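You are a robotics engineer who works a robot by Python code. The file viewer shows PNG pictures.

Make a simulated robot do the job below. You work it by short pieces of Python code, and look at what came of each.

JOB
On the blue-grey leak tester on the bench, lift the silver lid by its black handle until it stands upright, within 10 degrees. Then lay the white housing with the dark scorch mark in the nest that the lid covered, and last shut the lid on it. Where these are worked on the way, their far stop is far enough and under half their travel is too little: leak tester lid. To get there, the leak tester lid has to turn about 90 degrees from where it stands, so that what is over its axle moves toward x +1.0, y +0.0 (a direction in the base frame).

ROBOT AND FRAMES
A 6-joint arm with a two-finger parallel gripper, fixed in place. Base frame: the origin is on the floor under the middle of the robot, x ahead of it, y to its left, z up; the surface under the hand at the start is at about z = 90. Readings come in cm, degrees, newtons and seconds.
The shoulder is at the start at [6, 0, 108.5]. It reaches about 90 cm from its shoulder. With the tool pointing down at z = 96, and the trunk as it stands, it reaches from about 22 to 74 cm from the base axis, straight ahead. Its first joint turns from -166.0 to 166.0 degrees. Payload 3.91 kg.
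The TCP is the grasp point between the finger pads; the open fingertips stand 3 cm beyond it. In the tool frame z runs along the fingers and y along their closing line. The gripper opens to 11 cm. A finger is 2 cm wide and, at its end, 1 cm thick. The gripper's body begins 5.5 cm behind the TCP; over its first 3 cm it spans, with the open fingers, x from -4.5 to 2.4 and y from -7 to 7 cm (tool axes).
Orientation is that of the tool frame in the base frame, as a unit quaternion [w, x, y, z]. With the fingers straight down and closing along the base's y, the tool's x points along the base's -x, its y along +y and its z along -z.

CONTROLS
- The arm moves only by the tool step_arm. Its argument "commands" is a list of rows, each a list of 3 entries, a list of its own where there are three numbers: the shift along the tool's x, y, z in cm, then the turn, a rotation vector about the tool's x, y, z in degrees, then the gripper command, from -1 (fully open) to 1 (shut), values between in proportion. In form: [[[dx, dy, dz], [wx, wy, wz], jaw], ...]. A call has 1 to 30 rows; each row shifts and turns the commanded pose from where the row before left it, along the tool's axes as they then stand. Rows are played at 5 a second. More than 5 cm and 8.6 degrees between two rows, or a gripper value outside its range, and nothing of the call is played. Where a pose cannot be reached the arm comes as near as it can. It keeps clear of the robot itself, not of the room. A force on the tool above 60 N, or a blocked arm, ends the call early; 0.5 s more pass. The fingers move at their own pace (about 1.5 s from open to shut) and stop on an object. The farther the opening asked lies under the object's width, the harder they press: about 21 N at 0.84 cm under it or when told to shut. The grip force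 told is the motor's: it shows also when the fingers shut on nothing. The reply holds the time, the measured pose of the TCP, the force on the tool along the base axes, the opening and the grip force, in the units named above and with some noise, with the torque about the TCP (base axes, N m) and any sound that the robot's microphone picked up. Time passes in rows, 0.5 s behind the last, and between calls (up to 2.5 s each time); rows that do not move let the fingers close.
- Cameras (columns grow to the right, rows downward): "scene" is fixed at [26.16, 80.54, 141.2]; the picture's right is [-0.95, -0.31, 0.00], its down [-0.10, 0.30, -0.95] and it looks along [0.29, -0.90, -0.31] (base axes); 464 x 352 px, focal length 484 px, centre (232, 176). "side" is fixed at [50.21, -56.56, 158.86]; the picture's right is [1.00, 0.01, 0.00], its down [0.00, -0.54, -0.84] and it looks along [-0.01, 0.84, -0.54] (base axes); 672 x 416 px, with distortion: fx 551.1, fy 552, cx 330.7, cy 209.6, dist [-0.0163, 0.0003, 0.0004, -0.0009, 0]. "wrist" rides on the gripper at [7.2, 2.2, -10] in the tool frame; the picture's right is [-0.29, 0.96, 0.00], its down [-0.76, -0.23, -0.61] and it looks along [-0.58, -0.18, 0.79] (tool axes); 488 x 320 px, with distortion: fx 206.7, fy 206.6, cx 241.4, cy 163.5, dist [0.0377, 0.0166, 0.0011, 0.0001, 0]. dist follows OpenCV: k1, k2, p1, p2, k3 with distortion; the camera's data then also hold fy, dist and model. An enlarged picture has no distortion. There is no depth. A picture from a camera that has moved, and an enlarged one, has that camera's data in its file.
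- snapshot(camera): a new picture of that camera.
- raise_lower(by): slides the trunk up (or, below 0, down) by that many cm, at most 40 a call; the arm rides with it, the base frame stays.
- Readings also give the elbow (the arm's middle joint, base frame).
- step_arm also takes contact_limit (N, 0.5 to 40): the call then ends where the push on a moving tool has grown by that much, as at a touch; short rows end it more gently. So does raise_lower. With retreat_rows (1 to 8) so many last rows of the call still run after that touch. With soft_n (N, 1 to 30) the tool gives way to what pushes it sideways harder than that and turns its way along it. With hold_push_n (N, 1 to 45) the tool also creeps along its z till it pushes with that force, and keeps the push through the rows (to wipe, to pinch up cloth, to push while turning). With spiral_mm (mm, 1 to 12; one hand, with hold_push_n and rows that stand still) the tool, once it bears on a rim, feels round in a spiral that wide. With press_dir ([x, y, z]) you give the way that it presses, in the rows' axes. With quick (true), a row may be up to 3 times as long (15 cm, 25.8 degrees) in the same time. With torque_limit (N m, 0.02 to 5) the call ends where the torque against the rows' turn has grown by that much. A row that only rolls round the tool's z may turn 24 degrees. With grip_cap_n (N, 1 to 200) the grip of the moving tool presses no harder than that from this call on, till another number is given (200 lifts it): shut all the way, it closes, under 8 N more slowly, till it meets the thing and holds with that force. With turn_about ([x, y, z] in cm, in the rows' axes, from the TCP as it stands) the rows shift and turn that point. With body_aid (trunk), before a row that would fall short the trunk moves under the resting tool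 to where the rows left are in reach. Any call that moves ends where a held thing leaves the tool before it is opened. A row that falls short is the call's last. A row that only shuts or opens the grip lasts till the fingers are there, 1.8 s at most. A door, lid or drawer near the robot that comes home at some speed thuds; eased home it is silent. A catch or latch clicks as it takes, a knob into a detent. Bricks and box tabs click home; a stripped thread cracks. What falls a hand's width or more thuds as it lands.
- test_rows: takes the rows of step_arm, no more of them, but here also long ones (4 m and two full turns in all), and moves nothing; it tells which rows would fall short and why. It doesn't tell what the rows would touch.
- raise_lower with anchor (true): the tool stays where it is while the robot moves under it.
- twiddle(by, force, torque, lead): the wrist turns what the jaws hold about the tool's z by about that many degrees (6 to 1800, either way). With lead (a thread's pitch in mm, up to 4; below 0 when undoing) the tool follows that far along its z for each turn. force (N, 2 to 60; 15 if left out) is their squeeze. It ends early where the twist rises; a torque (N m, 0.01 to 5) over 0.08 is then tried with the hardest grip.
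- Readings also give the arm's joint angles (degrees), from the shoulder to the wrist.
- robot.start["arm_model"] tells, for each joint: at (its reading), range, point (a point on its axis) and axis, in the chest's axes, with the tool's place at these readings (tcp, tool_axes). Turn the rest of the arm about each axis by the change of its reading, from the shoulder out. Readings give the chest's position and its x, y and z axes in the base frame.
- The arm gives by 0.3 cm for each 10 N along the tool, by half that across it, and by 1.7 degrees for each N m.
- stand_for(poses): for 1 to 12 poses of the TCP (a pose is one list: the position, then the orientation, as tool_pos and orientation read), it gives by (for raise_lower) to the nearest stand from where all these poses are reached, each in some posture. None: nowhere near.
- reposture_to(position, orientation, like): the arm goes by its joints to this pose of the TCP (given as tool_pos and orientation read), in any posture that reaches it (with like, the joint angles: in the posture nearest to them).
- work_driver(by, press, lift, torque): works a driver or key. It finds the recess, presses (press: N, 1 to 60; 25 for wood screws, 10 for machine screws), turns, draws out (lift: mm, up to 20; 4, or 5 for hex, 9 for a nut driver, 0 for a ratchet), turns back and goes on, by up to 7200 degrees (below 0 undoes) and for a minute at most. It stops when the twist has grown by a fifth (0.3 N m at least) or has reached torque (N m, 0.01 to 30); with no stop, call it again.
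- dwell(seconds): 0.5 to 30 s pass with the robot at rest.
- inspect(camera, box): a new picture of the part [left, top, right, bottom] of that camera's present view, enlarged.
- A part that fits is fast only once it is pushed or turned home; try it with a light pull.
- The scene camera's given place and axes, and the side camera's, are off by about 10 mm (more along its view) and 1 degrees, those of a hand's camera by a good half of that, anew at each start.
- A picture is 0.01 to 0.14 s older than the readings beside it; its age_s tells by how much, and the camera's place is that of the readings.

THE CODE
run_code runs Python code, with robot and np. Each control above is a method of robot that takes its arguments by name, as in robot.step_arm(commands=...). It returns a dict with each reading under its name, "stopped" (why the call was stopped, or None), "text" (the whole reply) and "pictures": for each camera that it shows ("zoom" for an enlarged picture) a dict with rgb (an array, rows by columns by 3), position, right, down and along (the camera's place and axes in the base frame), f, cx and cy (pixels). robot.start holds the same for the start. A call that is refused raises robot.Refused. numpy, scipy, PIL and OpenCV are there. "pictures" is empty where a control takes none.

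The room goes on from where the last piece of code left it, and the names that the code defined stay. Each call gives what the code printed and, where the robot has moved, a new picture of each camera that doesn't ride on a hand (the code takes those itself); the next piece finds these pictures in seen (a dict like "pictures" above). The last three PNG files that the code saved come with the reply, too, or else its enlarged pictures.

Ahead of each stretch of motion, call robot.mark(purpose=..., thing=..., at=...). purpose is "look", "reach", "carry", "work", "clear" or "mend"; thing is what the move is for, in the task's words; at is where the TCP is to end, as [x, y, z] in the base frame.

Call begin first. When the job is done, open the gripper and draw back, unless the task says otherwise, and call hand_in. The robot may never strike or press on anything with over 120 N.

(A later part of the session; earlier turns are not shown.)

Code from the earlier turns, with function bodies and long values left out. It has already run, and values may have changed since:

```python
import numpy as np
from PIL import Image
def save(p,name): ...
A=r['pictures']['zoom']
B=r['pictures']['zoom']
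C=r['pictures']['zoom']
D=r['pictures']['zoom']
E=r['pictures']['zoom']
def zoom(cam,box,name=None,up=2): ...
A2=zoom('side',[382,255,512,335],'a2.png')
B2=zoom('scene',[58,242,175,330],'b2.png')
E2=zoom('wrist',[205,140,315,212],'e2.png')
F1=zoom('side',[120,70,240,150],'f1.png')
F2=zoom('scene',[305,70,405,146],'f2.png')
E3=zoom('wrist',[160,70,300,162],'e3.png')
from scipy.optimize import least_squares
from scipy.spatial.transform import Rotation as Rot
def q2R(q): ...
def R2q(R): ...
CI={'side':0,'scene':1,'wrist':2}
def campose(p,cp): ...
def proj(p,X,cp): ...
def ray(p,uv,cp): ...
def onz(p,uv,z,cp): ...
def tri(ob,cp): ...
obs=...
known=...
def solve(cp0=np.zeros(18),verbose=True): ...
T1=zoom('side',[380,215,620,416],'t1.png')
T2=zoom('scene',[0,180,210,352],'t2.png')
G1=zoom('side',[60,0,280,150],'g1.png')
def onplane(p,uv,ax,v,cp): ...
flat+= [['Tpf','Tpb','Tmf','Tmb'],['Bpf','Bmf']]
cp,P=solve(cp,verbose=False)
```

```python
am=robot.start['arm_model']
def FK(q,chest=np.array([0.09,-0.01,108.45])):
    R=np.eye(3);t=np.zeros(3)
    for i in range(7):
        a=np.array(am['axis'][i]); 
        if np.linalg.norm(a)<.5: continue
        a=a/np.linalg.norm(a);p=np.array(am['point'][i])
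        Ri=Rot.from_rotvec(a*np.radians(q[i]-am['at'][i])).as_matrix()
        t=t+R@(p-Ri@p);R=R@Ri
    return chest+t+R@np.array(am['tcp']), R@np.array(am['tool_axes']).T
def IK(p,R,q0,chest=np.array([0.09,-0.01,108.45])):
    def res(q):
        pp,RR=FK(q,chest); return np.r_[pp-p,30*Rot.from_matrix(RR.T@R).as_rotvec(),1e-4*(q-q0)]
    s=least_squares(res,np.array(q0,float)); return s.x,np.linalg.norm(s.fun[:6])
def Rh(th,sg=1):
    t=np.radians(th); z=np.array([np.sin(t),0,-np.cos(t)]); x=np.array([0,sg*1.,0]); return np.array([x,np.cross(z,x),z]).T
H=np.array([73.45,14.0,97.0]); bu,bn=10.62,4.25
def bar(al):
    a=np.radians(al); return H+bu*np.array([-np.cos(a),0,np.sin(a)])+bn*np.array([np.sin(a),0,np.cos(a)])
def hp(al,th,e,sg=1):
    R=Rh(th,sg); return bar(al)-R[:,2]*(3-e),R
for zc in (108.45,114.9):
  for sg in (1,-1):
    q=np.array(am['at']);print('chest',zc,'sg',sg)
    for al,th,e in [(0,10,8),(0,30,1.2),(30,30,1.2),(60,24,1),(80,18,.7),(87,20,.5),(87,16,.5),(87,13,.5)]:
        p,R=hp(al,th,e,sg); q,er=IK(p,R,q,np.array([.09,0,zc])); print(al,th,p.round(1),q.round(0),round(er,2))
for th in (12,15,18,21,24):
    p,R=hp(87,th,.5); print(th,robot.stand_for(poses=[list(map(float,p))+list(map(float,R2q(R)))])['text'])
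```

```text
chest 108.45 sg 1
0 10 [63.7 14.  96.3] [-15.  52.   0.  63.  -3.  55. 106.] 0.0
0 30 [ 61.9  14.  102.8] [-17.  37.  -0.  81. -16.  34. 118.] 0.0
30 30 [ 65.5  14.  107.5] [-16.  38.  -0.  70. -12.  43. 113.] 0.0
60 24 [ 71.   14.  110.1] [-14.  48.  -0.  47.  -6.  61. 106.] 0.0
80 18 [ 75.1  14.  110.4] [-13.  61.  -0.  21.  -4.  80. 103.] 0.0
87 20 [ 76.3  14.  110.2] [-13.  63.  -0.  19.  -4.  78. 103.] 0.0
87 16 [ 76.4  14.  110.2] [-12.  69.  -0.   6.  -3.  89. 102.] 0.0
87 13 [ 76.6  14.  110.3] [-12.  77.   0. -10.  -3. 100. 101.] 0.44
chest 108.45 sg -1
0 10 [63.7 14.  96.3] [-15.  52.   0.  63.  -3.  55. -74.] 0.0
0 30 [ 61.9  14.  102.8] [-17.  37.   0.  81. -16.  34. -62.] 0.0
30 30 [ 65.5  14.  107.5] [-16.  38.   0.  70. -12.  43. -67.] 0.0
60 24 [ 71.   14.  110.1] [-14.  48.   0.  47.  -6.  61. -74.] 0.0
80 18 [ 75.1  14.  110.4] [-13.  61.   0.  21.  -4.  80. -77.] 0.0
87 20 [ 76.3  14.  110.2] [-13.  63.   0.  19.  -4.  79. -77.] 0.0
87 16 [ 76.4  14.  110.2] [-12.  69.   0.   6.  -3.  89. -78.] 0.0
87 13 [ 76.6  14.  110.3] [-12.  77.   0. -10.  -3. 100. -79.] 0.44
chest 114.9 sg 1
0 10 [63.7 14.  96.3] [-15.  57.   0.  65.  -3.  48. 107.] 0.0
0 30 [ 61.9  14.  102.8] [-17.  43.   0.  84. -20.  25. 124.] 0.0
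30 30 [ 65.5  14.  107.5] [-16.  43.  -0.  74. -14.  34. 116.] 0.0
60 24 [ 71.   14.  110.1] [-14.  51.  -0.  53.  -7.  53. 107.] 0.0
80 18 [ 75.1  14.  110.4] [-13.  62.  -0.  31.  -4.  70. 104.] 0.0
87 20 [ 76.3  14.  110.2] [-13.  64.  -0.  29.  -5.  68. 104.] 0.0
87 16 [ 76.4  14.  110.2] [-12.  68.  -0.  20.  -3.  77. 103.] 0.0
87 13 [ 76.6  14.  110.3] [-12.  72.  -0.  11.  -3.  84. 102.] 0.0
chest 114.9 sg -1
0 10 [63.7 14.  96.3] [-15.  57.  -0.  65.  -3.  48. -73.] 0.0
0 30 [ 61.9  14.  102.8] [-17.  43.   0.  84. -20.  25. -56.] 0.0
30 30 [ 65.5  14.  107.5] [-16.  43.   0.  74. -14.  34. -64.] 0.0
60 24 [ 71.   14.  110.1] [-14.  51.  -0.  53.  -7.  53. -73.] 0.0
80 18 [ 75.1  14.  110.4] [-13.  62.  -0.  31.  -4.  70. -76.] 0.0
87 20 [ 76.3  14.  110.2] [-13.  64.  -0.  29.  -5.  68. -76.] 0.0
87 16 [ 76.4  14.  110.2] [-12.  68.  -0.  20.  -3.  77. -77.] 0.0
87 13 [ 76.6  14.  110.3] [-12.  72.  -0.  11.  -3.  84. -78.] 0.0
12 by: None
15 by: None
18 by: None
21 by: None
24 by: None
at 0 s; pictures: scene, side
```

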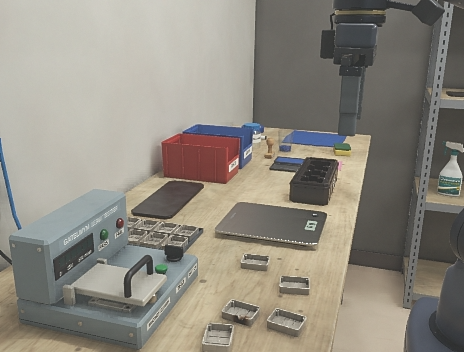

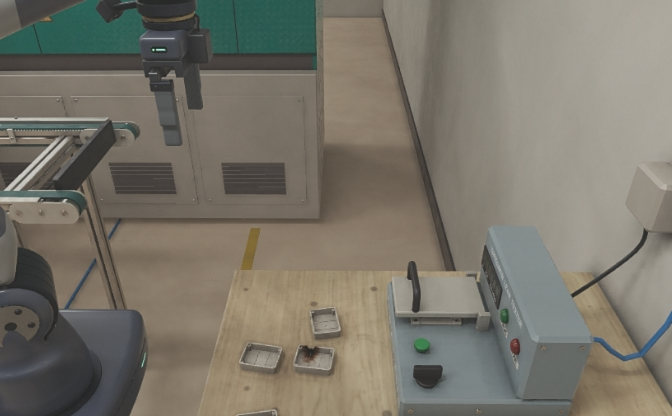

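```python
def rows_from(p0,R0,poses):
    rows=[];p=np.array(p0,float);R=R0
    for pp,RR,j in poses:
        d=R.T@(pp-p); w=np.degrees(Rot.from_matrix(R.T@RR).as_rotvec())
        rows.append([[float(v) for v in d],[float(v) for v in w],float(j)]); p=np.array(pp,float);R=RR
    return rows
p0=np.array(robot.start['tool_pos']);R0=q2R(robot.start['orientation'])
for al,th in [(87,15),(87,18),(87,21),(87,25),(87,30),(87,35),(83,15),(83,20)]:
    ps=[hp(0,30,1.2)+(0,),hp(45,30,1.2)+(0,),hp(al,th,.5)+(0,)]
    t=robot.test_rows(commands=rows_from(p0,R0,ps)); print(al,th,t['text'])
for th in (28,32,36,40,50):
    p,R=hp(87,th,.5); print(th,robot.stand_for(poses=[list(map(float,p))+list(map(float,R2q(R)))])['text'])
```

```text
87 15 every row is in reach
87 18 every row is in reach
87 21 every row is in reach
87 25 every row is in reach
87 30 every row is in reach
87 35 every row is in reach
83 15 every row is in reach
83 20 every row is in reach
28 by: 0.0
32 by: 0.0
36 by: 0.0
40 by: 0.0
50 by: 0.0
at 0 s; pictures: scene, side
```

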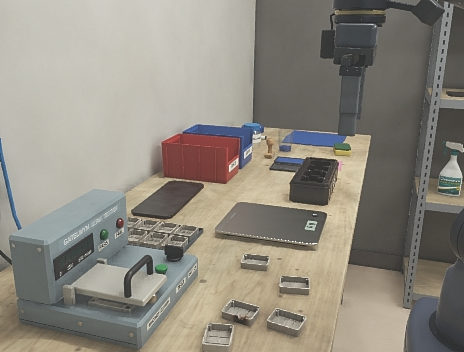

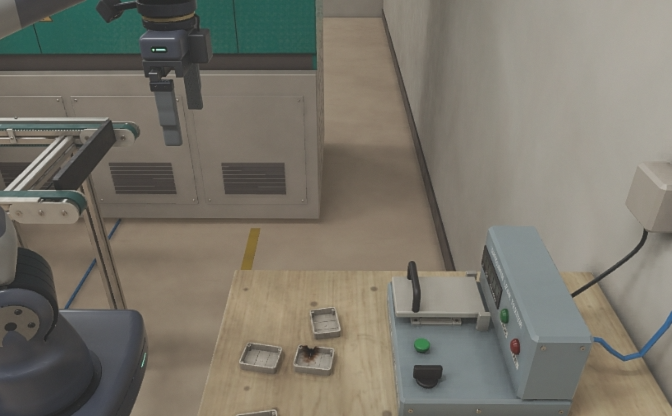

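```python
from scipy.spatial.transform import Slerp
def jaw(w): return float(np.clip(1-2*w/11.,-1,1))
state={'p':p0.copy(),'R':R0.copy(),'j':-1.0,'last':robot.start}
def ease(t,a=0.25):
    # trapezoid speed profile
    v=1/(1-a)
    return np.where(t<a,v*t*t/(2*a),np.where(t>1-a,1-v*(1-t)**2/(2*a),v*(t-a/2)))
def bez(pts,s):
    pts=[np.array(p,float) for p in pts]
    while len(pts)>1: pts=[(1-s)*a+s*b for a,b in zip(pts[:-1],pts[1:])]
    return pts[0]
def curve(ctrl,R1,j1,n,rs=(0,1),js=(0,1),start=None):
    p,R,j=start or (state['p'],state['R'],state['j'])
    pts=[p]+list(ctrl); S=np.linspace(0,1,400); X=np.array([bez(pts,s) for s in S]); L=np.r_[0,np.cumsum(np.linalg.norm(np.diff(X,axis=0),axis=1))]
    sl=Slerp([0,1],Rot.from_matrix([R,R1]));out=[]
    for t in np.arange(1,n+1)/n:
        s=float(ease(t)); pp=bez(pts,np.interp(s*L[-1],L,S))
        tr=float(ease(np.clip((t-rs[0])/(rs[1]-rs[0]),0,1))); tj=np.clip((t-js[0])/(js[1]-js[0]),0,1)
        out.append((pp,sl(min(tr,1)).as_matrix(),j+(j1-j)*tj))
    return out
def check(poses):
    rows=rows_from(state['p'],state['R'],poses)
    print('n',len(rows),'max shift',max(np.linalg.norm(r[0]) for r in rows).round(2),'max turn',max(np.linalg.norm(r[1]) for r in rows).round(2),robot.test_rows(commands=rows)['text'])
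def go(poses,**k):
    rows=rows_from(state['p'],state['R'],poses)
    r=robot.step_arm(commands=rows,**k); print(r['text'])
    state['last']=r
    if r['stopped']:
        state['p']=np.array(r['tool_pos']);state['R']=q2R(r['orientation'])
    else:
        state['p'],state['R']=np.array(poses[-1][0],float),poses[-1][1]
    state['j']=poses[-1][2]
    print('cmd',state['p'].round(2),'err',(np.array(r['tool_pos'])-state['p']).round(2),np.degrees(Rot.from_matrix(q2R(r['orientation'])@state['R'].T).as_rotvec()).round(2))
    return r
pp,RR=hp(0,35,-3.5)
poses=curve([pp-RR[:,2]*14,pp],RR,jaw(3.6),20,rs=(0,.95),js=(.2,.9))
check(poses)
robot.mark(purpose='reach',thing='black handle of the leak tester lid',at=[float(v) for v in pp])
r=go(poses)
W1=dict(robot.snapshot(camera='wrist')['pictures']['wrist']); save(W1,'w1.png')
S1=zoom('side',[350,205,520,335],'s1.png'); S1['cam']='side'
N1=zoom('scene',[70,190,240,320],'n1.png'); N1['cam']='scene'
```

```text
n 20 max shift 2.56 max turn 6.68 every row is in reach
clock: 5.1
tool_pos: [59.06, 14.0, 106.49]
orientation: [0.213, 0.673, 0.675, 0.213]
wrist_force: [-0.1, -0.1, -0.4]
torque: [0.0, -0.03, 0.03]
opening: 3.65
grip_force: 0.0
joint angles: [-18.5, 29.3, 0.0, 88.4, -21.1, 30.5, 123.5]
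elbow: [20.38, 4.69, 141.55]
joints allow a turn about the tool's z of: [50.0, -290.0]
trunk travel left (down, up): [-52.5, 6.5]
chest position: [0.12, 0.03, 108.47]
chest axes: [[1.0, 0.0, -0.0007], [0.0, 1.0, -0.0007], [0.0007, 0.0007, 1.0]]
cmd [ 59.1   14.   106.57] err [-0.04  0.   -0.08] [-0.05 -0.08  0.15]
at 5 s; pictures: scene, side, w1.png, s1.png, n1.png
```

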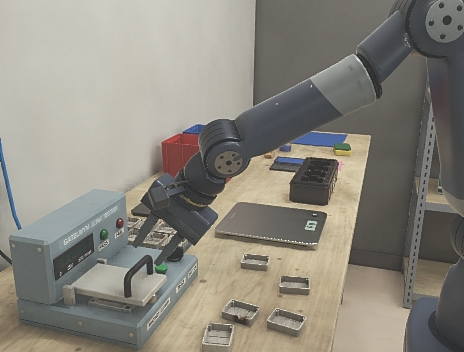

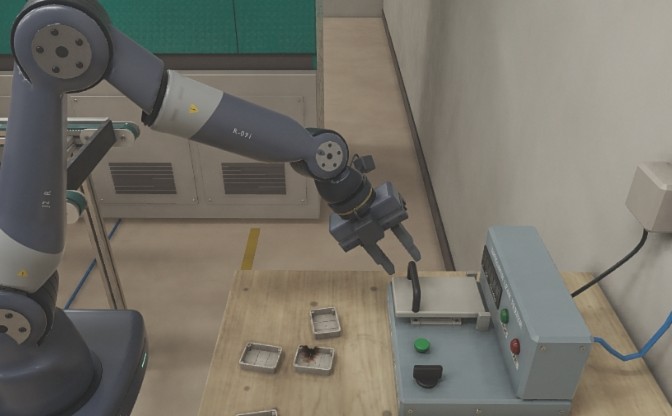

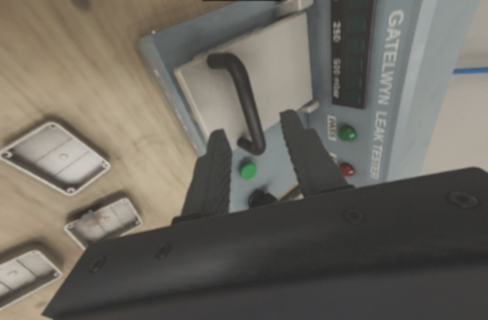

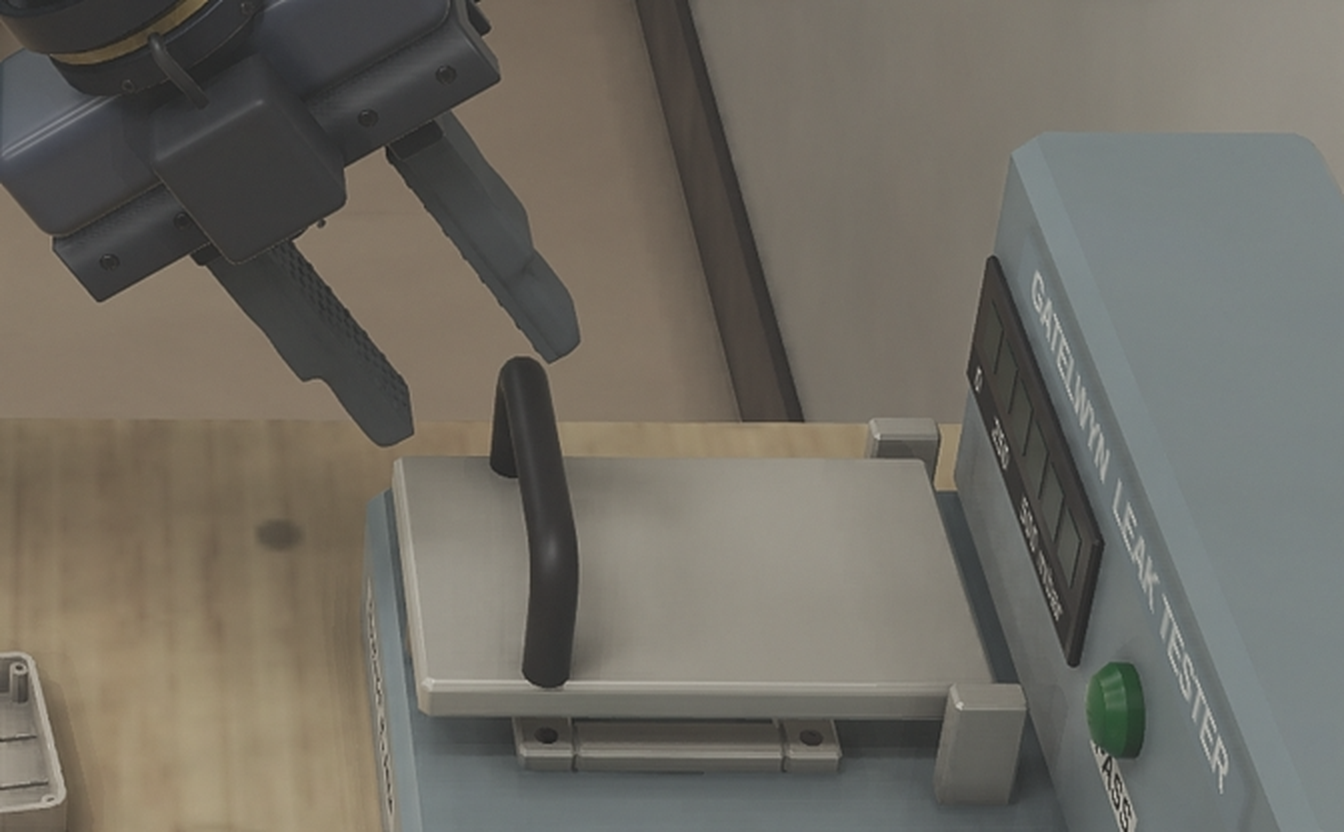

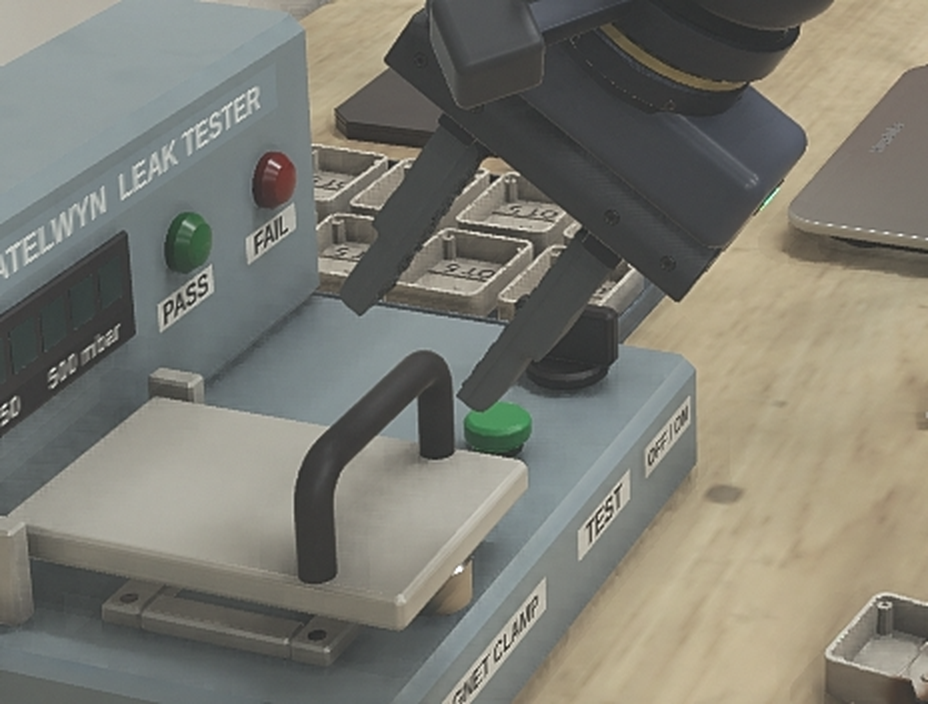

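```python
V1=zoom('wrist',[120,0,380,190],'v1.png'); V1['cam']='wrist'
V2=zoom('wrist',[0,110,200,260],'v2.png'); V2['cam']='wrist'
S2=zoom('side',[365,220,445,285],'s2.png'); S2['cam']='side'
tp=np.array(r['tool_pos']);tR=q2R(r['orientation'])
for sy in (1,-1):
    for sx in (1,-1):
        X=tp+tR@[sx*1,sy*1.825,3]
        print(sy,sx,proj(S2,X,cp).round(0),proj(N1,X,cp).round(0),proj(V1,X,cp).round(0))
for n in ['L1','L2','L4','Pm','Pp','Hm','Hp','G']: print(n,proj(V1,P[n],cp).round(0))
for n in P:
    if n[:2] in('s_','t_'): print(n,proj(V2,P[n],cp).round(0))
```

```text
1 1 [762. 426.] [369. 314.] [575. 371.]
1 -1 [780. 524.] [399. 287.] [594. 460.]
-1 1 [513. 559.] [460. 390.] [391. 422.]
-1 -1 [526. 658.] [488. 361.] [424. 504.]
L1 [248. 229.]
L2 [383. 526.]
L4 [703. 322.]
Pm [708. 351.]
Pp [675.   3.]
Hm [460. 468.]
Hp [363. 194.]
G [488. 572.]
s_pm [342. 476.]
s_pp [553. 376.]
s_mm [424. 567.]
s_mp [613. 470.]
t_pm [108. 179.]
t_pp [274.  64.]
t_mm [343. 330.]
t_mp [477. 227.]
at 5 s; pictures: v1.png, v2.png, s2.png
```

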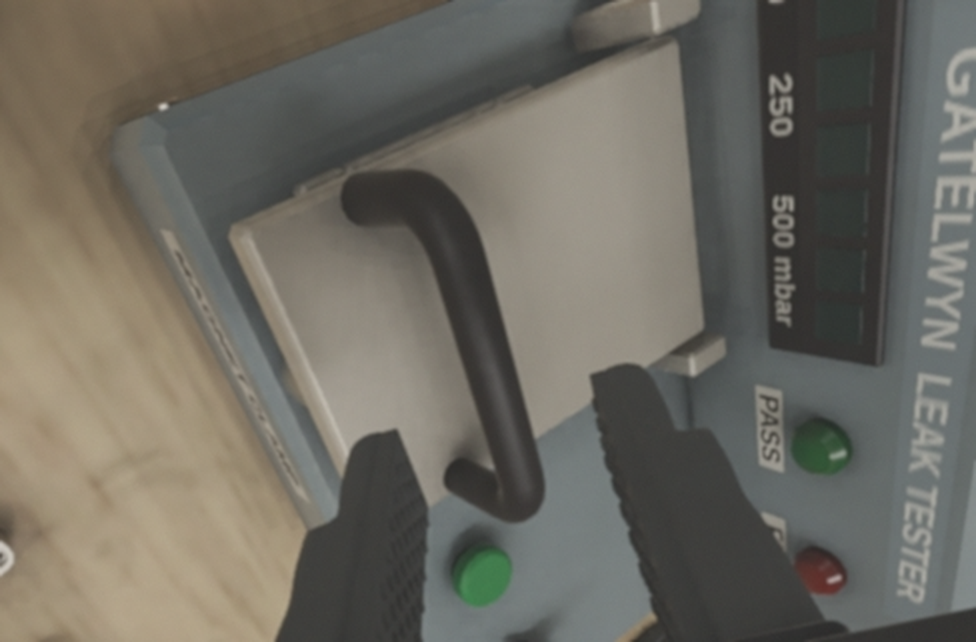

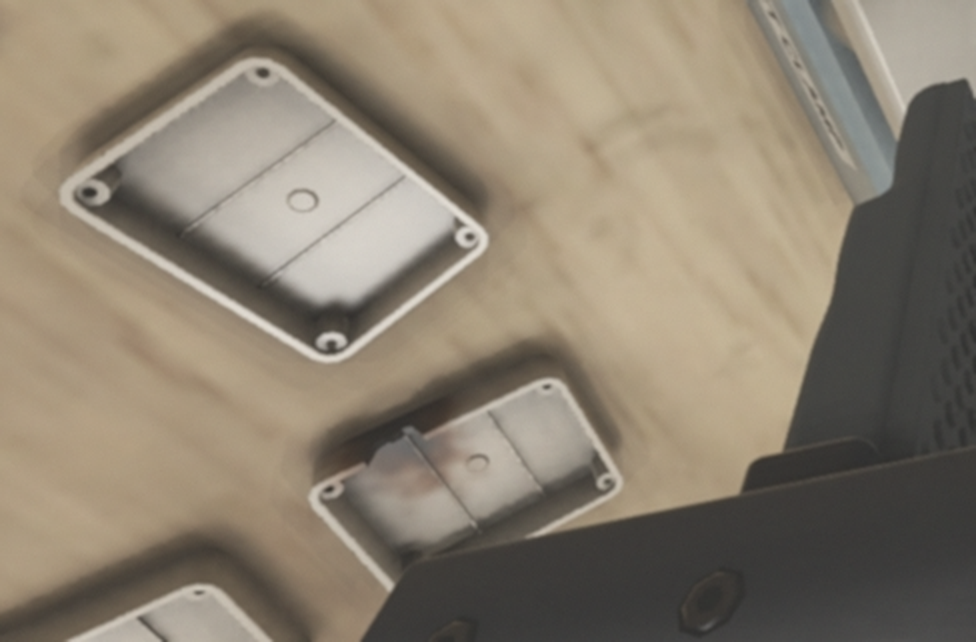

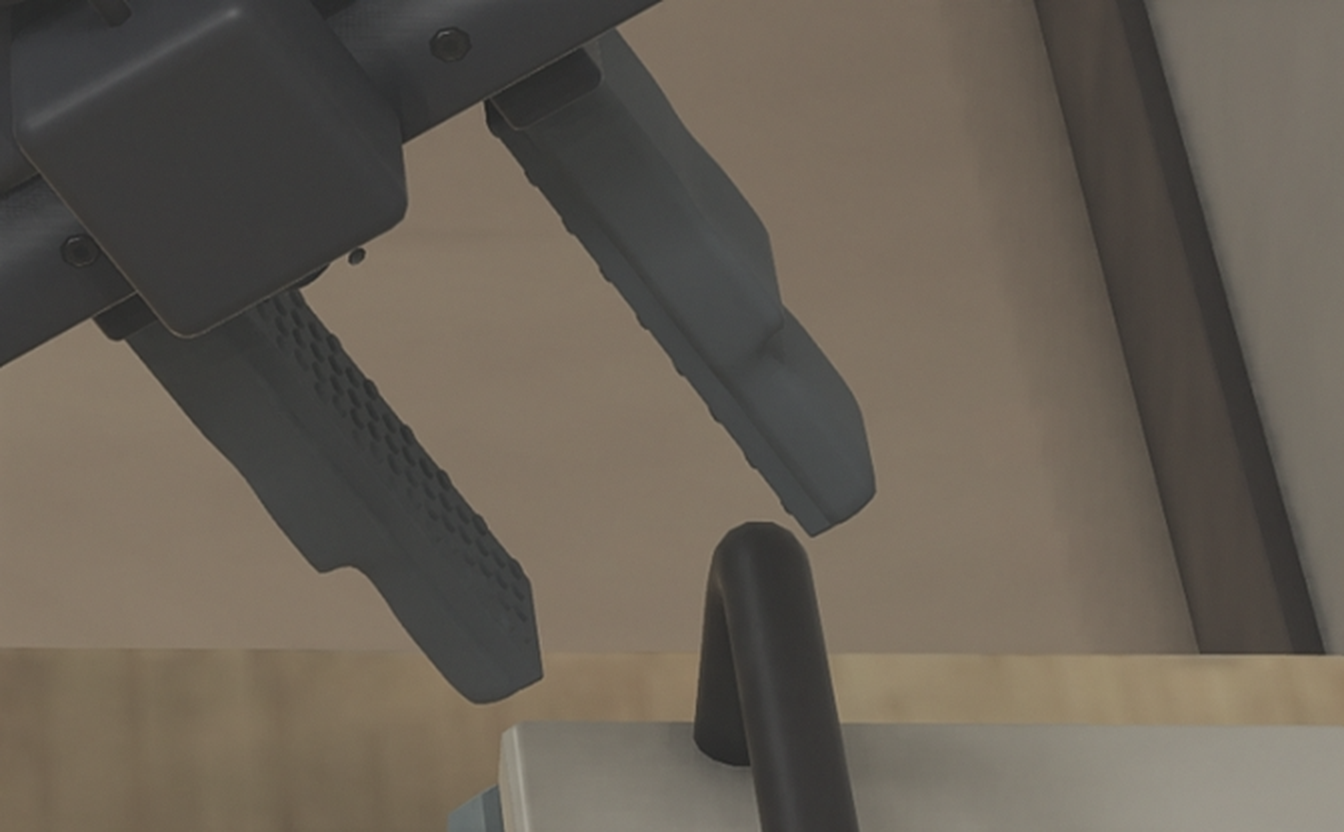

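```python
obs['L1'].append((V1,(243,234)));obs['L4'].append((V1,(705,327)));obs['Hm'].append((V1,(462,476)));obs['Hp'].append((V1,(365,198)));obs['G'].append((V1,(482,577)))
obs['Pm'].append((V1,(710,355)))
obs['L3']=[(A2,(953,230)),(V1,(677,41))]; flat[2].append('L3')
for n,uv in [('s_pm',(331,490)),('s_pp',(547,386)),('s_mp',(606,482)),('t_pm',(90,192)),('t_pp',(262,72)),('t_mm',(331,342)),('t_mp',(469,237))]: obs[n].append((V2,uv))
tipoff=3.0
def fp(sx,sy,w=3.65,z=3.0): return tp+tR@[sx,sy*w/2,z]
known+=[(S2,(813,536),fp(-1,1),0.1),(S2,(542,679),fp(-1,-1),0.1),(S2,(529,578),fp(1,-1),0.1),(N1,(360,315),fp(1,1),0.1),(N1,(459,397),fp(1,-1),0.1),(V1,(590,375),fp(1,1),0.08),(V1,(398,429),fp(1,-1),0.08),(V1,(429,510),fp(-1,-1),0.1)]
cp,P=solve(cp)
bx=(P['Hm'][0]+P['Hp'][0])/2
for p,uv in [(E2,(700,420)),(E2,(708,458)),(B2,(625,167)),(B2,(660,208)),(V1,(456,340)),(V1,(507,325))]:
    print(uv,onplane(p,uv,0,bx,cp).round(2))
```

```text
cost 40.70651664673969 cp [[ 0.39  0.25  1.72  0.57 -0.63  0.05]
 [ 0.51  0.17  0.66  0.71  0.85 -0.5 ]
 [-0.89  0.02  0.69 -0.11  0.04  0.27]]
L1 [59.57 18.4  97.83] [0.07 0.06 0.08] [[-4.0, -2.0], [1.0, 2.0], [-0.0, 2.0], [1.0, -0.0]]
L2 [59.6   9.75 97.83] [0.06 0.06 0.07] [[-1.0, 0.0], [1.0, 1.0], [0.0, 3.0]]
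L4 [73.48  9.71 97.84] [0.07 0.07 0.08] [[-1.0, 1.0], [-1.0, -3.0], [-1.0, -0.0]]
Pm [73.09  8.88 98.31] [0.07 0.07 0.08] [[1.0, -1.0], [0.0, 0.0], [-0.0, 0.0]]
Pp [73.11 19.17 98.31] [0.09 0.09 0.08] [[1.0, -1.0], [1.0, 1.0]]
Hm [62.58 10.02 97.87] [0.06 0.06 0.07] [[4.0, -1.0], [-1.0, -1.0], [-1.0, -3.0], [-1.0, -1.0]]
Hp [62.59 18.05 97.87] [0.07 0.06 0.08] [[3.0, -1.0], [-2.0, -1.0], [-1.0, -2.0], [-2.0, 0.0]]
G [62.95  4.65 96.23] [0.07 0.07 0.09] [[-2.0, 1.0], [1.0, 3.0], [2.0, 2.0], [4.0, 1.0]]
s_pm [44.24  8.38 91.22] [0.05 0.07 0.08] [[-0.0, -0.0], [0.0, 0.0], [0.0, -0.0]]
s_pp [49.32  7.68 91.24] [0.05 0.07 0.08] [[1.0, 1.0], [0.0, -0.0], [-1.0, 0.0]]
s_mm [43.75  4.74 91.22] [0.05 0.07 0.08] [[-0.0, -0.0], [0.0, 0.0], [-0.0, -0.0]]
s_mp [48.77  3.99 91.23] [0.05 0.06 0.08] [[-1.0, -0.0], [-0.0, -1.0], [-0.0, -0.0], [1.0, -1.0]]
l_pm [35.82  8.76 91.21] [0.06 0.09 0.09] [[0.0, -1.0], [-0.0, -0.0]]
l_pp [40.86  7.85 91.22] [0.06 0.08 0.09] [[0.0, -0.0], [-0.0, 0.0]]
l_mm [35.19  5.16 91.22] [0.06 0.09 0.08] [[-0.0, 0.0], [0.0, -0.0], [-0.0, -0.0]]
l_mp [40.21  4.26 91.22] [0.05 0.08 0.08] [[-0.0, -0.0], [-0.0, 0.0], [0.0, -0.0]]
t_pm [45.76 16.71 91.23] [0.06 0.07 0.08] [[-1.0, 0.0], [0.0, 0.0], [-0.0, -0.0]]
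t_pp [49.44 17.36 91.21] [0.06 0.06 0.08] [[1.0, -0.0], [-0.0, 0.0], [-1.0, 0.0]]
t_mm [46.65 11.66 91.25] [0.05 0.07 0.08] [[-0.0, 0.0], [0.0, 0.0], [-0.0, 1.0], [0.0, 0.0]]
t_mp [50.31 12.27 91.24] [0.05 0.06 0.08] [[0.0, 0.0], [-0.0, -0.0], [-1.0, 0.0], [-0.0, 0.0]]
u_mm [36.81 -8.77 91.22] [0.08 0.11 0.09] [[0.0, -0.0], [-0.0, -0.0]]
u_mp [41.88 -7.9  91.22] [0.08 0.1  0.09] [[0.0, -0.0], [0.0, -0.0]]
k1 [45.85 20.11 89.98] [0.08 0.09 0.1 ] [[-1.0, 0.0], [0.0, 0.0]]
k2 [36.41  1.14 89.97] [0.06 0.1  0.1 ] [[0.0, -0.0], [0.0, -0.0]]
k3 [57.46 -3.31 89.98] [0.08 0.09 0.1 ] [[-0.0, -0.0], [-0.0, -1.0]]
k4 [41.11 -2.75 89.98] [0.07 0.1  0.1 ] [[-0.0, 0.0], [-0.0, -0.0]]
Tpf [ 75.69  20.39 106.93] [0.09 0.1  0.08] [[-1.0, 1.0], [-1.0, -0.0]]
Tpb [ 82.36  20.38 106.92] [0.1  0.11 0.08] [[-1.0, 1.0], [-1.0, -1.0]]
Tmf [ 75.79  -4.32 106.93] [0.14 0.15 0.09] [[3.0, -1.0], [3.0, 1.0]]
Tmb [ 82.35  -4.45 106.92] [0.11 0.14 0.09] [[-2.0, 1.0], [-1.0, -1.0]]
Tmf2 [ 75.2   -4.54 106.31] [0.09 0.11 0.09] [[-0.0, 0.0], [-0.0, -0.0]]
Tpf2 [ 75.14  20.42 106.3 ] [0.13 0.14 0.11] [[2.0, -2.0], [2.0, 1.0]]
Bpf [59.75 20.6  94.94] [0.08 0.09 0.08] [[1.0, -1.0], [1.0, -0.0]]
Bmf [59.63 -4.45 94.98] [0.28 0.1  0.09] [[5.0, -0.0], [6.0, 1.0]]
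L3 [73.48 18.3  97.85] [0.1  0.07 0.08] [[-1.0, 2.0], [1.0, -0.0]]
[-1.3  5.7]
[4.1 0.8]
[-3.2 -3.2]
[-2.4 -3. ]
[-11.    3.5]
[ 3.7 -4.5]
[ 3.  -3.9]
[2.8 2.1]
[-4.9 -3.5]
[-6.   0.8]
[ 0.7 -1.8]
[ 2.1 -1.5]
(700, 420) [ 62.58  14.39 100.69]
(708, 458) [ 62.58  14.36 102.26]
(625, 167) [ 62.58  14.53 102.19]
(660, 208) [ 62.58  13.11 100.49]
(456, 340) [ 62.58  14.79 100.17]
(507, 325) [ 62.58  15.5  102.51]
at 5 s; pictures: none, as the robot has not moved
```

```python
H=np.array([73.1,14.04,97.25]); bu,bn=10.52,4.2
pp,RR=hp(0,35,1.3)
poses=curve([pp-RR[:,2]*2,pp],RR,jaw(3.0),6)
poses+=[(pp,RR,1.0)]
check(poses)
robot.mark(purpose='reach',thing='black handle of the leak tester lid',at=[float(v) for v in pp])
r=go(poses)
V=zoom('wrist',[120,0,380,190],'v1.png'); V['cam']='wrist'
S=zoom('side',[360,225,500,335],'s1.png'); S['cam']='side'
```

```text
n 7 max shift 1.0 max turn 0.0 every row is in reach
clock: 7.3
tool_pos: [61.57, 13.95, 102.84]
orientation: [0.214, 0.673, 0.676, 0.211]
wrist_force: [-2.1, -1.1, 0.5]
torque: [-0.03, 0.1, 0.12]
opening: 1.18
grip_force: 20.8
joint angles: [-17.7, 35.6, 0.0, 86.0, -23.2, 26.6, 125.3]
elbow: [23.88, 5.71, 139.35]
joints allow a turn about the tool's z of: [40.0, -290.0]
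trunk travel left (down, up): [-52.5, 6.5]
chest position: [0.12, 0.02, 108.47]
chest axes: [[1.0, -0.0001, -0.0008], [0.0001, 1.0, -0.0007], [0.0008, 0.0007, 1.0]]
cmd [ 61.6   14.04 102.84] err [-0.03 -0.09 -0.  ] [-0.3   0.03  0.16]
at 7 s; pictures: scene, side, v1.png, s1.png
```

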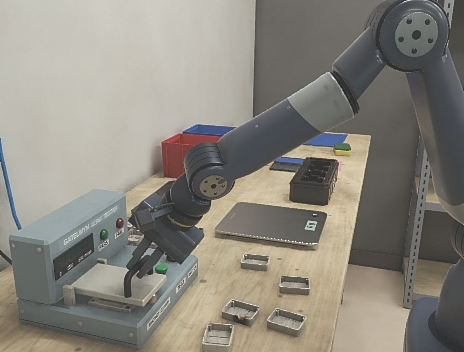

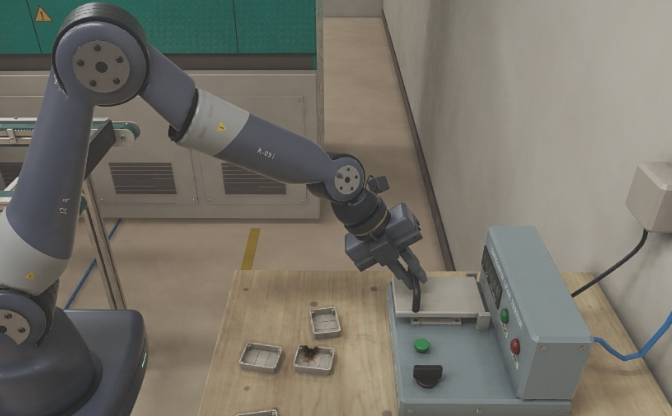

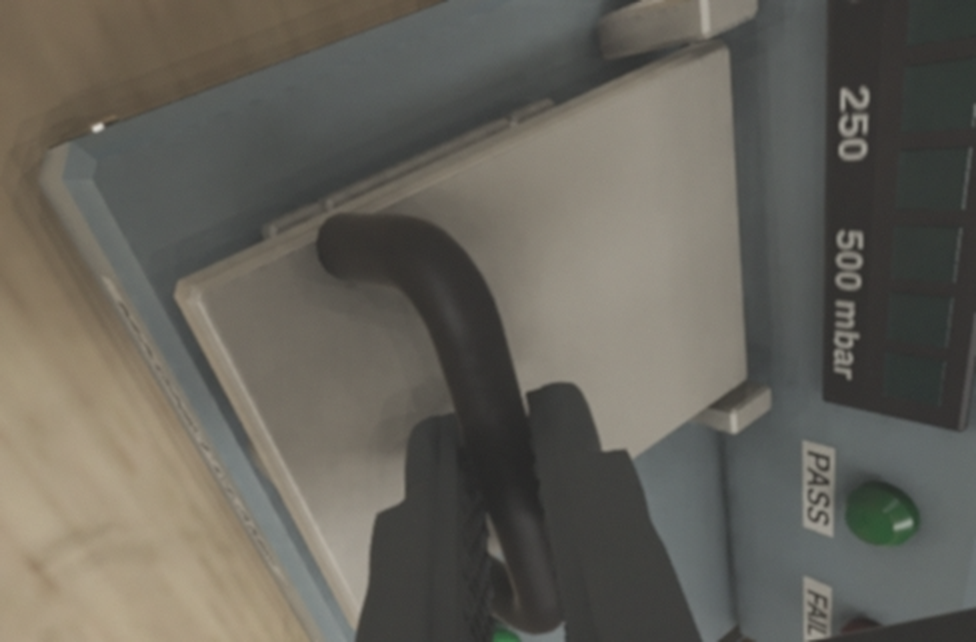

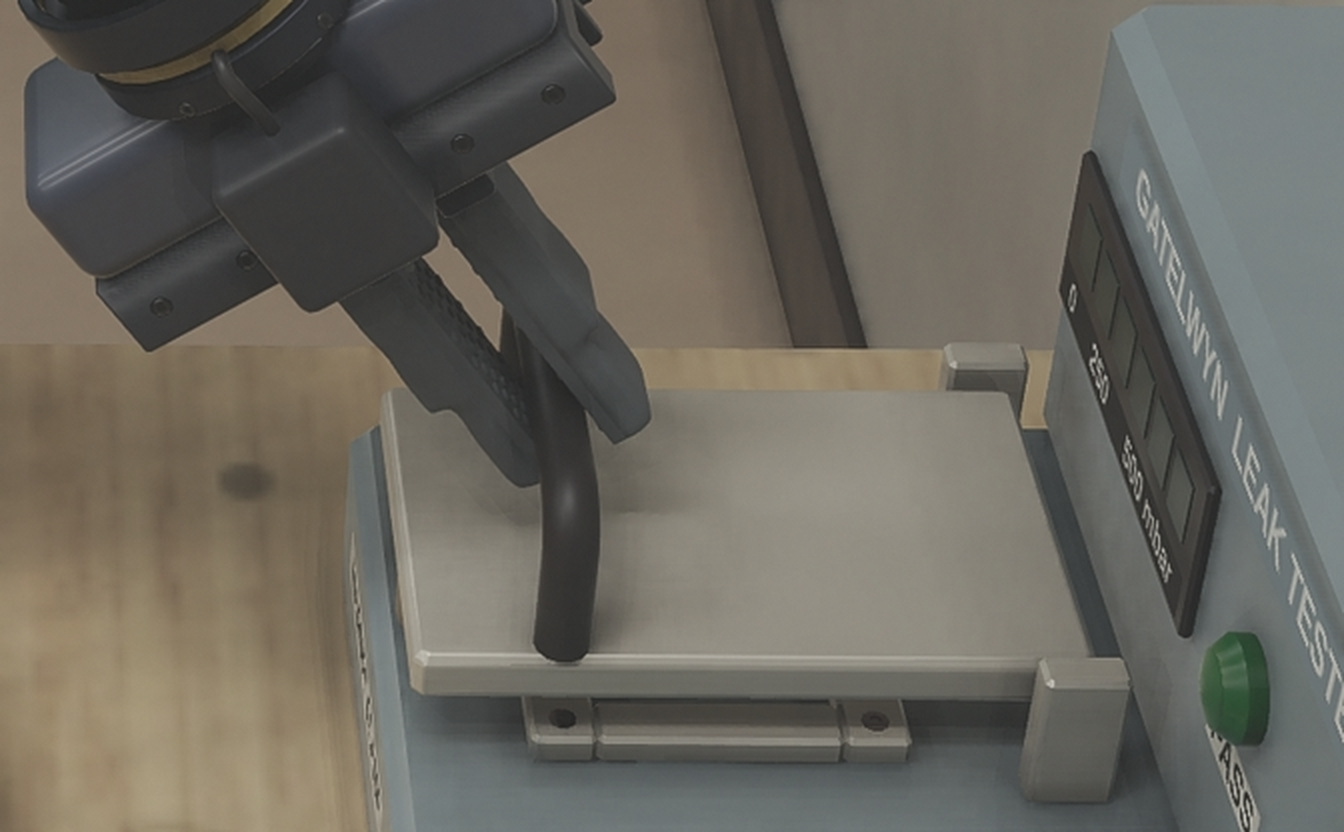

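```python
def lidpt(al,u,n,y):
    a=np.radians(al); X=H+u*np.array([-np.cos(a),0,np.sin(a)])+n*np.array([np.sin(a),0,np.cos(a)]); X[1]=y; return X
def th_of(al): return np.interp(al,[0,30,60,75,87,92],[35,31,24,19.5,16.5,16.5])
def e_of(al): return np.interp(al,[0,30,60,75,85,92],[1.3,1.25,1.0,0.75,0.5,0.45])
def clear(al,th,e,w=1.2):
    p,R=hp(al,th,e); out=[]
    prof=[(0,3),(1.0,3),(1.05,0.3),(1.65,0.2),(1.65,-2),(1.3,-4),(1.6,-5.4)]
    pts=[]
    for s in (1,-1):
        for a,b in zip(prof[:-1],prof[1:]):
            for t in np.linspace(0,1,12): pts.append(p+R@[0,s*(w/2+a[0]+(b[0]-a[0])*t),a[1]+(b[1]-a[1])*t])
    pts+=[p+R@[0,y,-5.4] for y in np.linspace(-7,7,29)]
    pts=np.array(pts); a=np.radians(al)
    u=(pts-H)@[-np.cos(a),0,np.sin(a)]; n=(pts-H)@[np.sin(a),0,np.cos(a)]
    sd=lambda dx,dy: np.where((dx>0)|(dy>0),np.hypot(np.maximum(dx,0),np.maximum(dy,0)),np.maximum(dx,dy))
    return sd(np.abs(u-6.6)-7,np.abs(n)-.6).min().round(2), sd(75.17-pts[:,0],pts[:,2]-106.93).min().round(2)
for al in (0,20,40,60,70,75,80,83,85,87,90): print(al,clear(al,th_of(al),e_of(al)),clear(al,th_of(al),e_of(al),2.0))
def arc(a0,a1,n,j=1.0,a=0.25):
    return [hp(al,th_of(al),e_of(al))+(j,) for al in a0+(a1-a0)*ease(np.arange(1,n+1)/n,a)]
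poses=arc(0,60,16)
check(poses)
robot.mark(purpose='work',thing='leak tester lid',at=[float(v) for v in hp(86,th_of(86),e_of(86))[0]])
r=go(poses)
V=zoom('wrist',[120,0,380,190],'v1.png'); V['cam']='wrist'
S=zoom('side',[385,195,545,335],'s1.png'); S['cam']='side'
N=zoom('scene',[20,180,200,330],'n1.png'); N['cam']='scene'
```

```text
0 (np.float64(1.62), np.float64(10.53)) (np.float64(1.39), np.float64(10.21))
20 (np.float64(1.56), np.float64(8.49)) (np.float64(1.24), np.float64(8.15))
40 (np.float64(1.69), np.float64(5.47)) (np.float64(1.31), np.float64(5.12))
60 (np.float64(1.55), np.float64(2.22)) (np.float64(1.15), np.float64(2.04))
70 (np.float64(1.3), np.float64(1.32)) (np.float64(0.9), np.float64(1.32))
75 (np.float64(1.1), np.float64(1.06)) (np.float64(0.7), np.float64(1.2))
80 (np.float64(0.87), np.float64(0.64)) (np.float64(0.47), np.float64(0.72))
83 (np.float64(0.73), np.float64(0.42)) (np.float64(0.33), np.float64(0.42))
85 (np.float64(0.63), np.float64(0.27)) (np.float64(0.24), np.float64(0.27))
87 (np.float64(0.54), np.float64(0.13)) (np.float64(0.15), np.float64(0.07))
90 (np.float64(0.33), np.float64(-0.06)) (np.float64(-0.06), np.float64(-0.17))
n 16 max shift 1.03 max turn 1.17 every row is in reach
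clock: 10.8
tool_pos: [70.5, 13.96, 110.39]
orientation: [0.144, 0.688, 0.696, 0.145]
wrist_force: [-3.7, -1.2, -1.3]
torque: [-0.04, 0.17, 0.22]
opening: 1.18
grip_force: 20.5
joint angles: [-13.8, 47.4, 0.0, 48.1, -5.9, 61.7, 104.8]
elbow: [30.14, 5.8, 135.33]
joints allow a turn about the tool's z of: [60.0, -270.0]
trunk travel left (down, up): [-52.5, 6.5]
chest position: [0.14, 0.03, 108.47]
chest axes: [[1.0, 0.0, -0.0009], [0.0, 1.0, -0.0007], [0.0009, 0.0007, 1.0]]
cmd [ 70.66  14.04 110.29] err [-0.16 -0.08  0.1 ] [-0.06  0.41  0.65]
at 11 s; pictures: scene, side, v1.png, s1.png, n1.png
```

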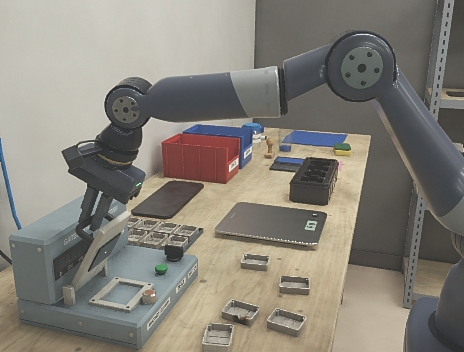

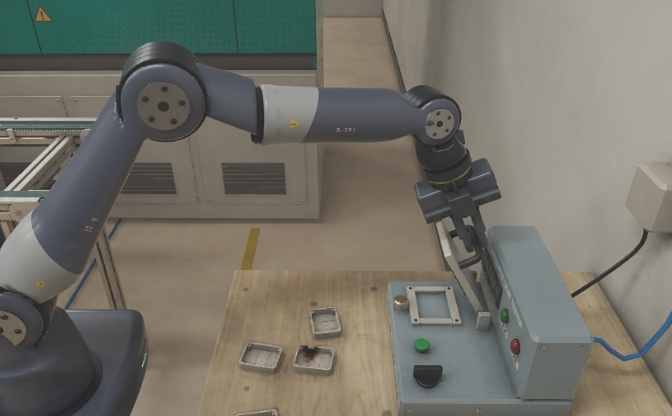

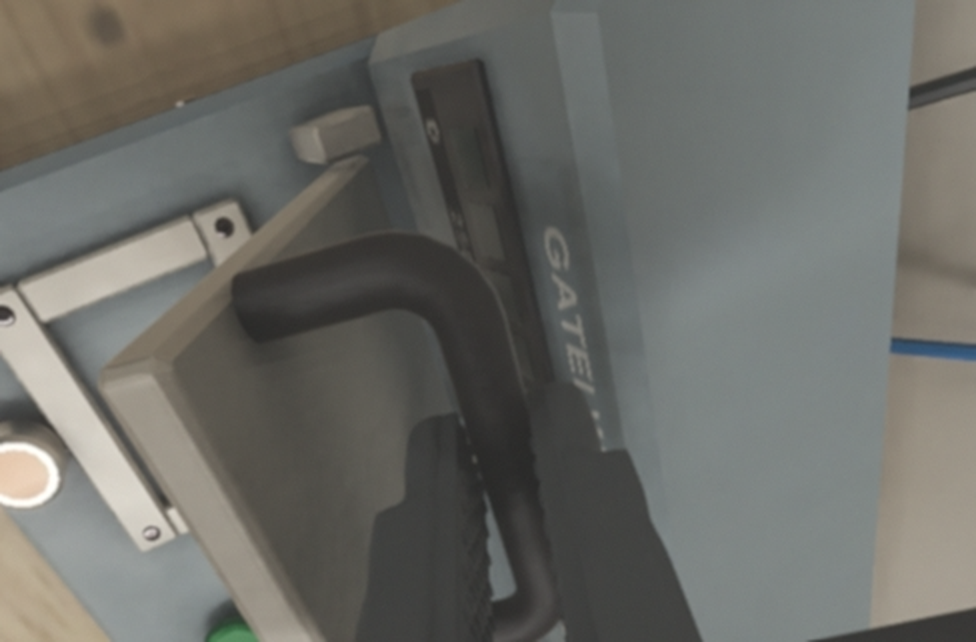

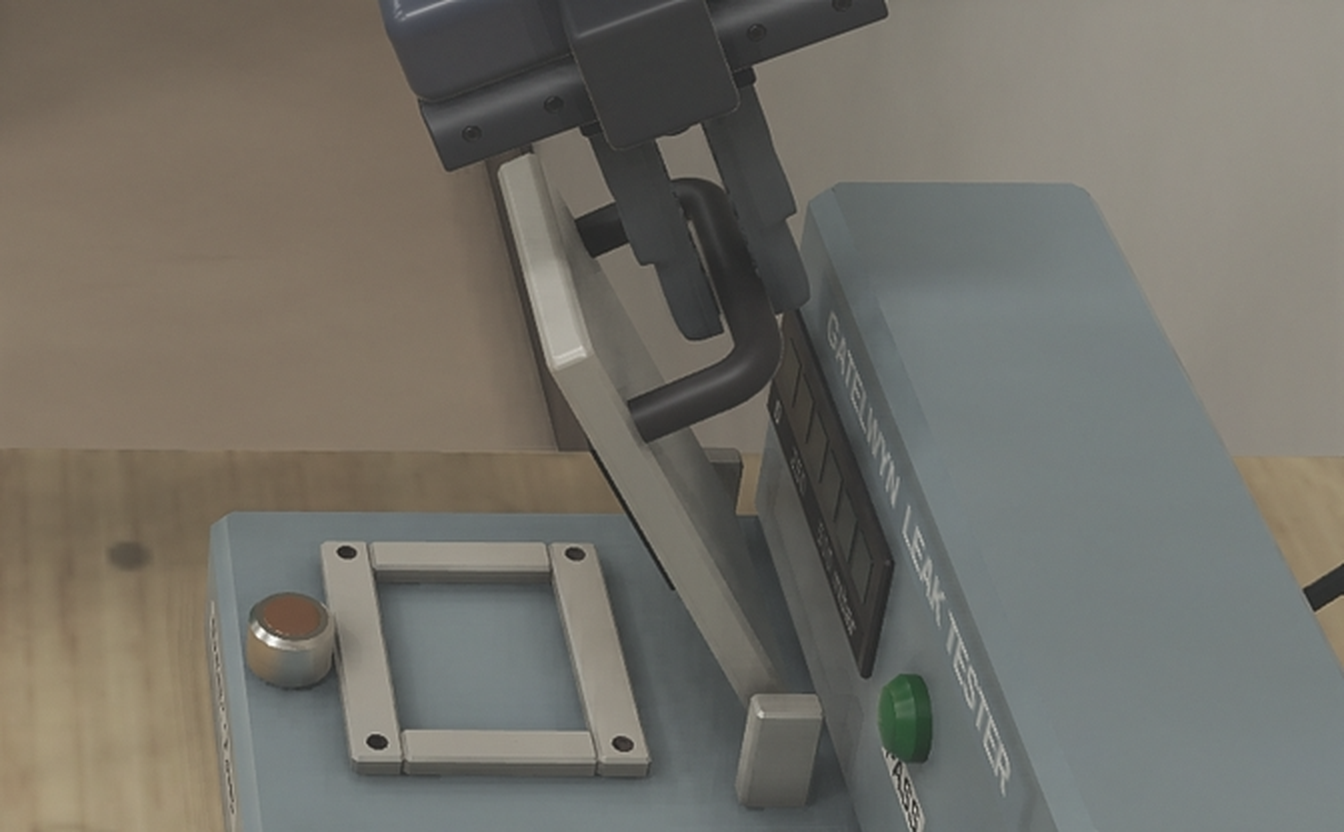

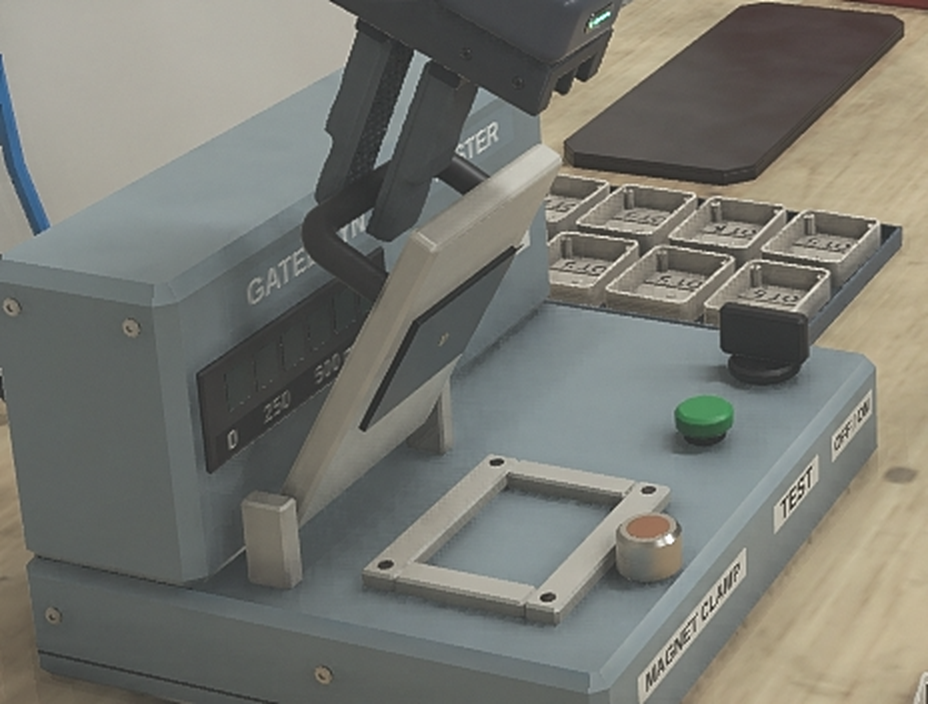

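```python
from PIL import ImageDraw
def overlay(p,lines,name,cols=None):
    im=Image.fromarray(np.asarray(p['rgb']).astype(np.uint8)); im=im.resize((im.width*p['up'],im.height*p['up']),Image.LANCZOS); d=ImageDraw.Draw(im)
    for i,l in enumerate(lines):
        d.line([tuple(proj(p,X,cp)) for X in l],fill=(cols[i] if cols else (255,0,0)),width=1)
    im.save(name)
def lidlines(al):
    L=[[lidpt(al,u,n,y) for u,n in [(-.4,-.6),(13.6,-.6),(13.6,.6),(-.4,.6),(-.4,-.6)]] for y in (9.62,18.45)]
    L+=[[lidpt(al,bu,.6,10.02),lidpt(al,bu,bn,10.02),lidpt(al,bu,bn,18.05),lidpt(al,bu,.6,18.05)]]
    return L
def fingerlines(r):
    p=np.array(r['tool_pos']);R=q2R(r['orientation']);w=r['opening']
    return [[p+R@[sx,s*(w/2+t),z] for t,z in [(0,-4),(0,3),(1,3),(1,.3)]] for s in (1,-1) for sx in (1,-1)]
for nm,ob in [('L2',[(S,(585,355)),(N,(541,146))]),('L1',[(S,(531,154)),(N,(415,240)),(V,(165,365))]),('Hm',[(S,(638,421))]),('Hp',[(V,(250,307))])]:
    X=tri(ob,cp) if len(ob)>1 else onplane(ob[0][0],ob[0][1],1,P[nm][1],cp)
    a=P[nm]-H;b=X-H
    print(nm,X.round(2),'r',np.hypot(a[0],a[2]).round(2),np.hypot(b[0],b[2]).round(2),'ang',np.degrees(np.arctan2(b[2],-b[0])-np.arctan2(a[2],-a[0])).round(1))
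L=lidlines(59.5);Fg=fingerlines(r)
overlay(S,L+Fg,'s1.png',[(255,0,0)]*3+[(0,255,0)]*4);overlay(V,L+Fg,'v1.png',[(255,0,0)]*3+[(0,255,0)]*4)
S60,N60,V60=S,N,V
```

```text
L2 [ 66.82   9.64 109.1 ] r 13.52 13.41 ang 59.6
L1 [ 66.85  18.45 109.08] r 13.54 13.38 ang 59.7
Hm [ 68.42  10.02 106.72] r 10.54 10.56 ang 60.3
Hp [ 68.5   18.05 106.31] r 10.53 10.16 ang 59.7
at 11 s; pictures: s1.png, v1.png
```

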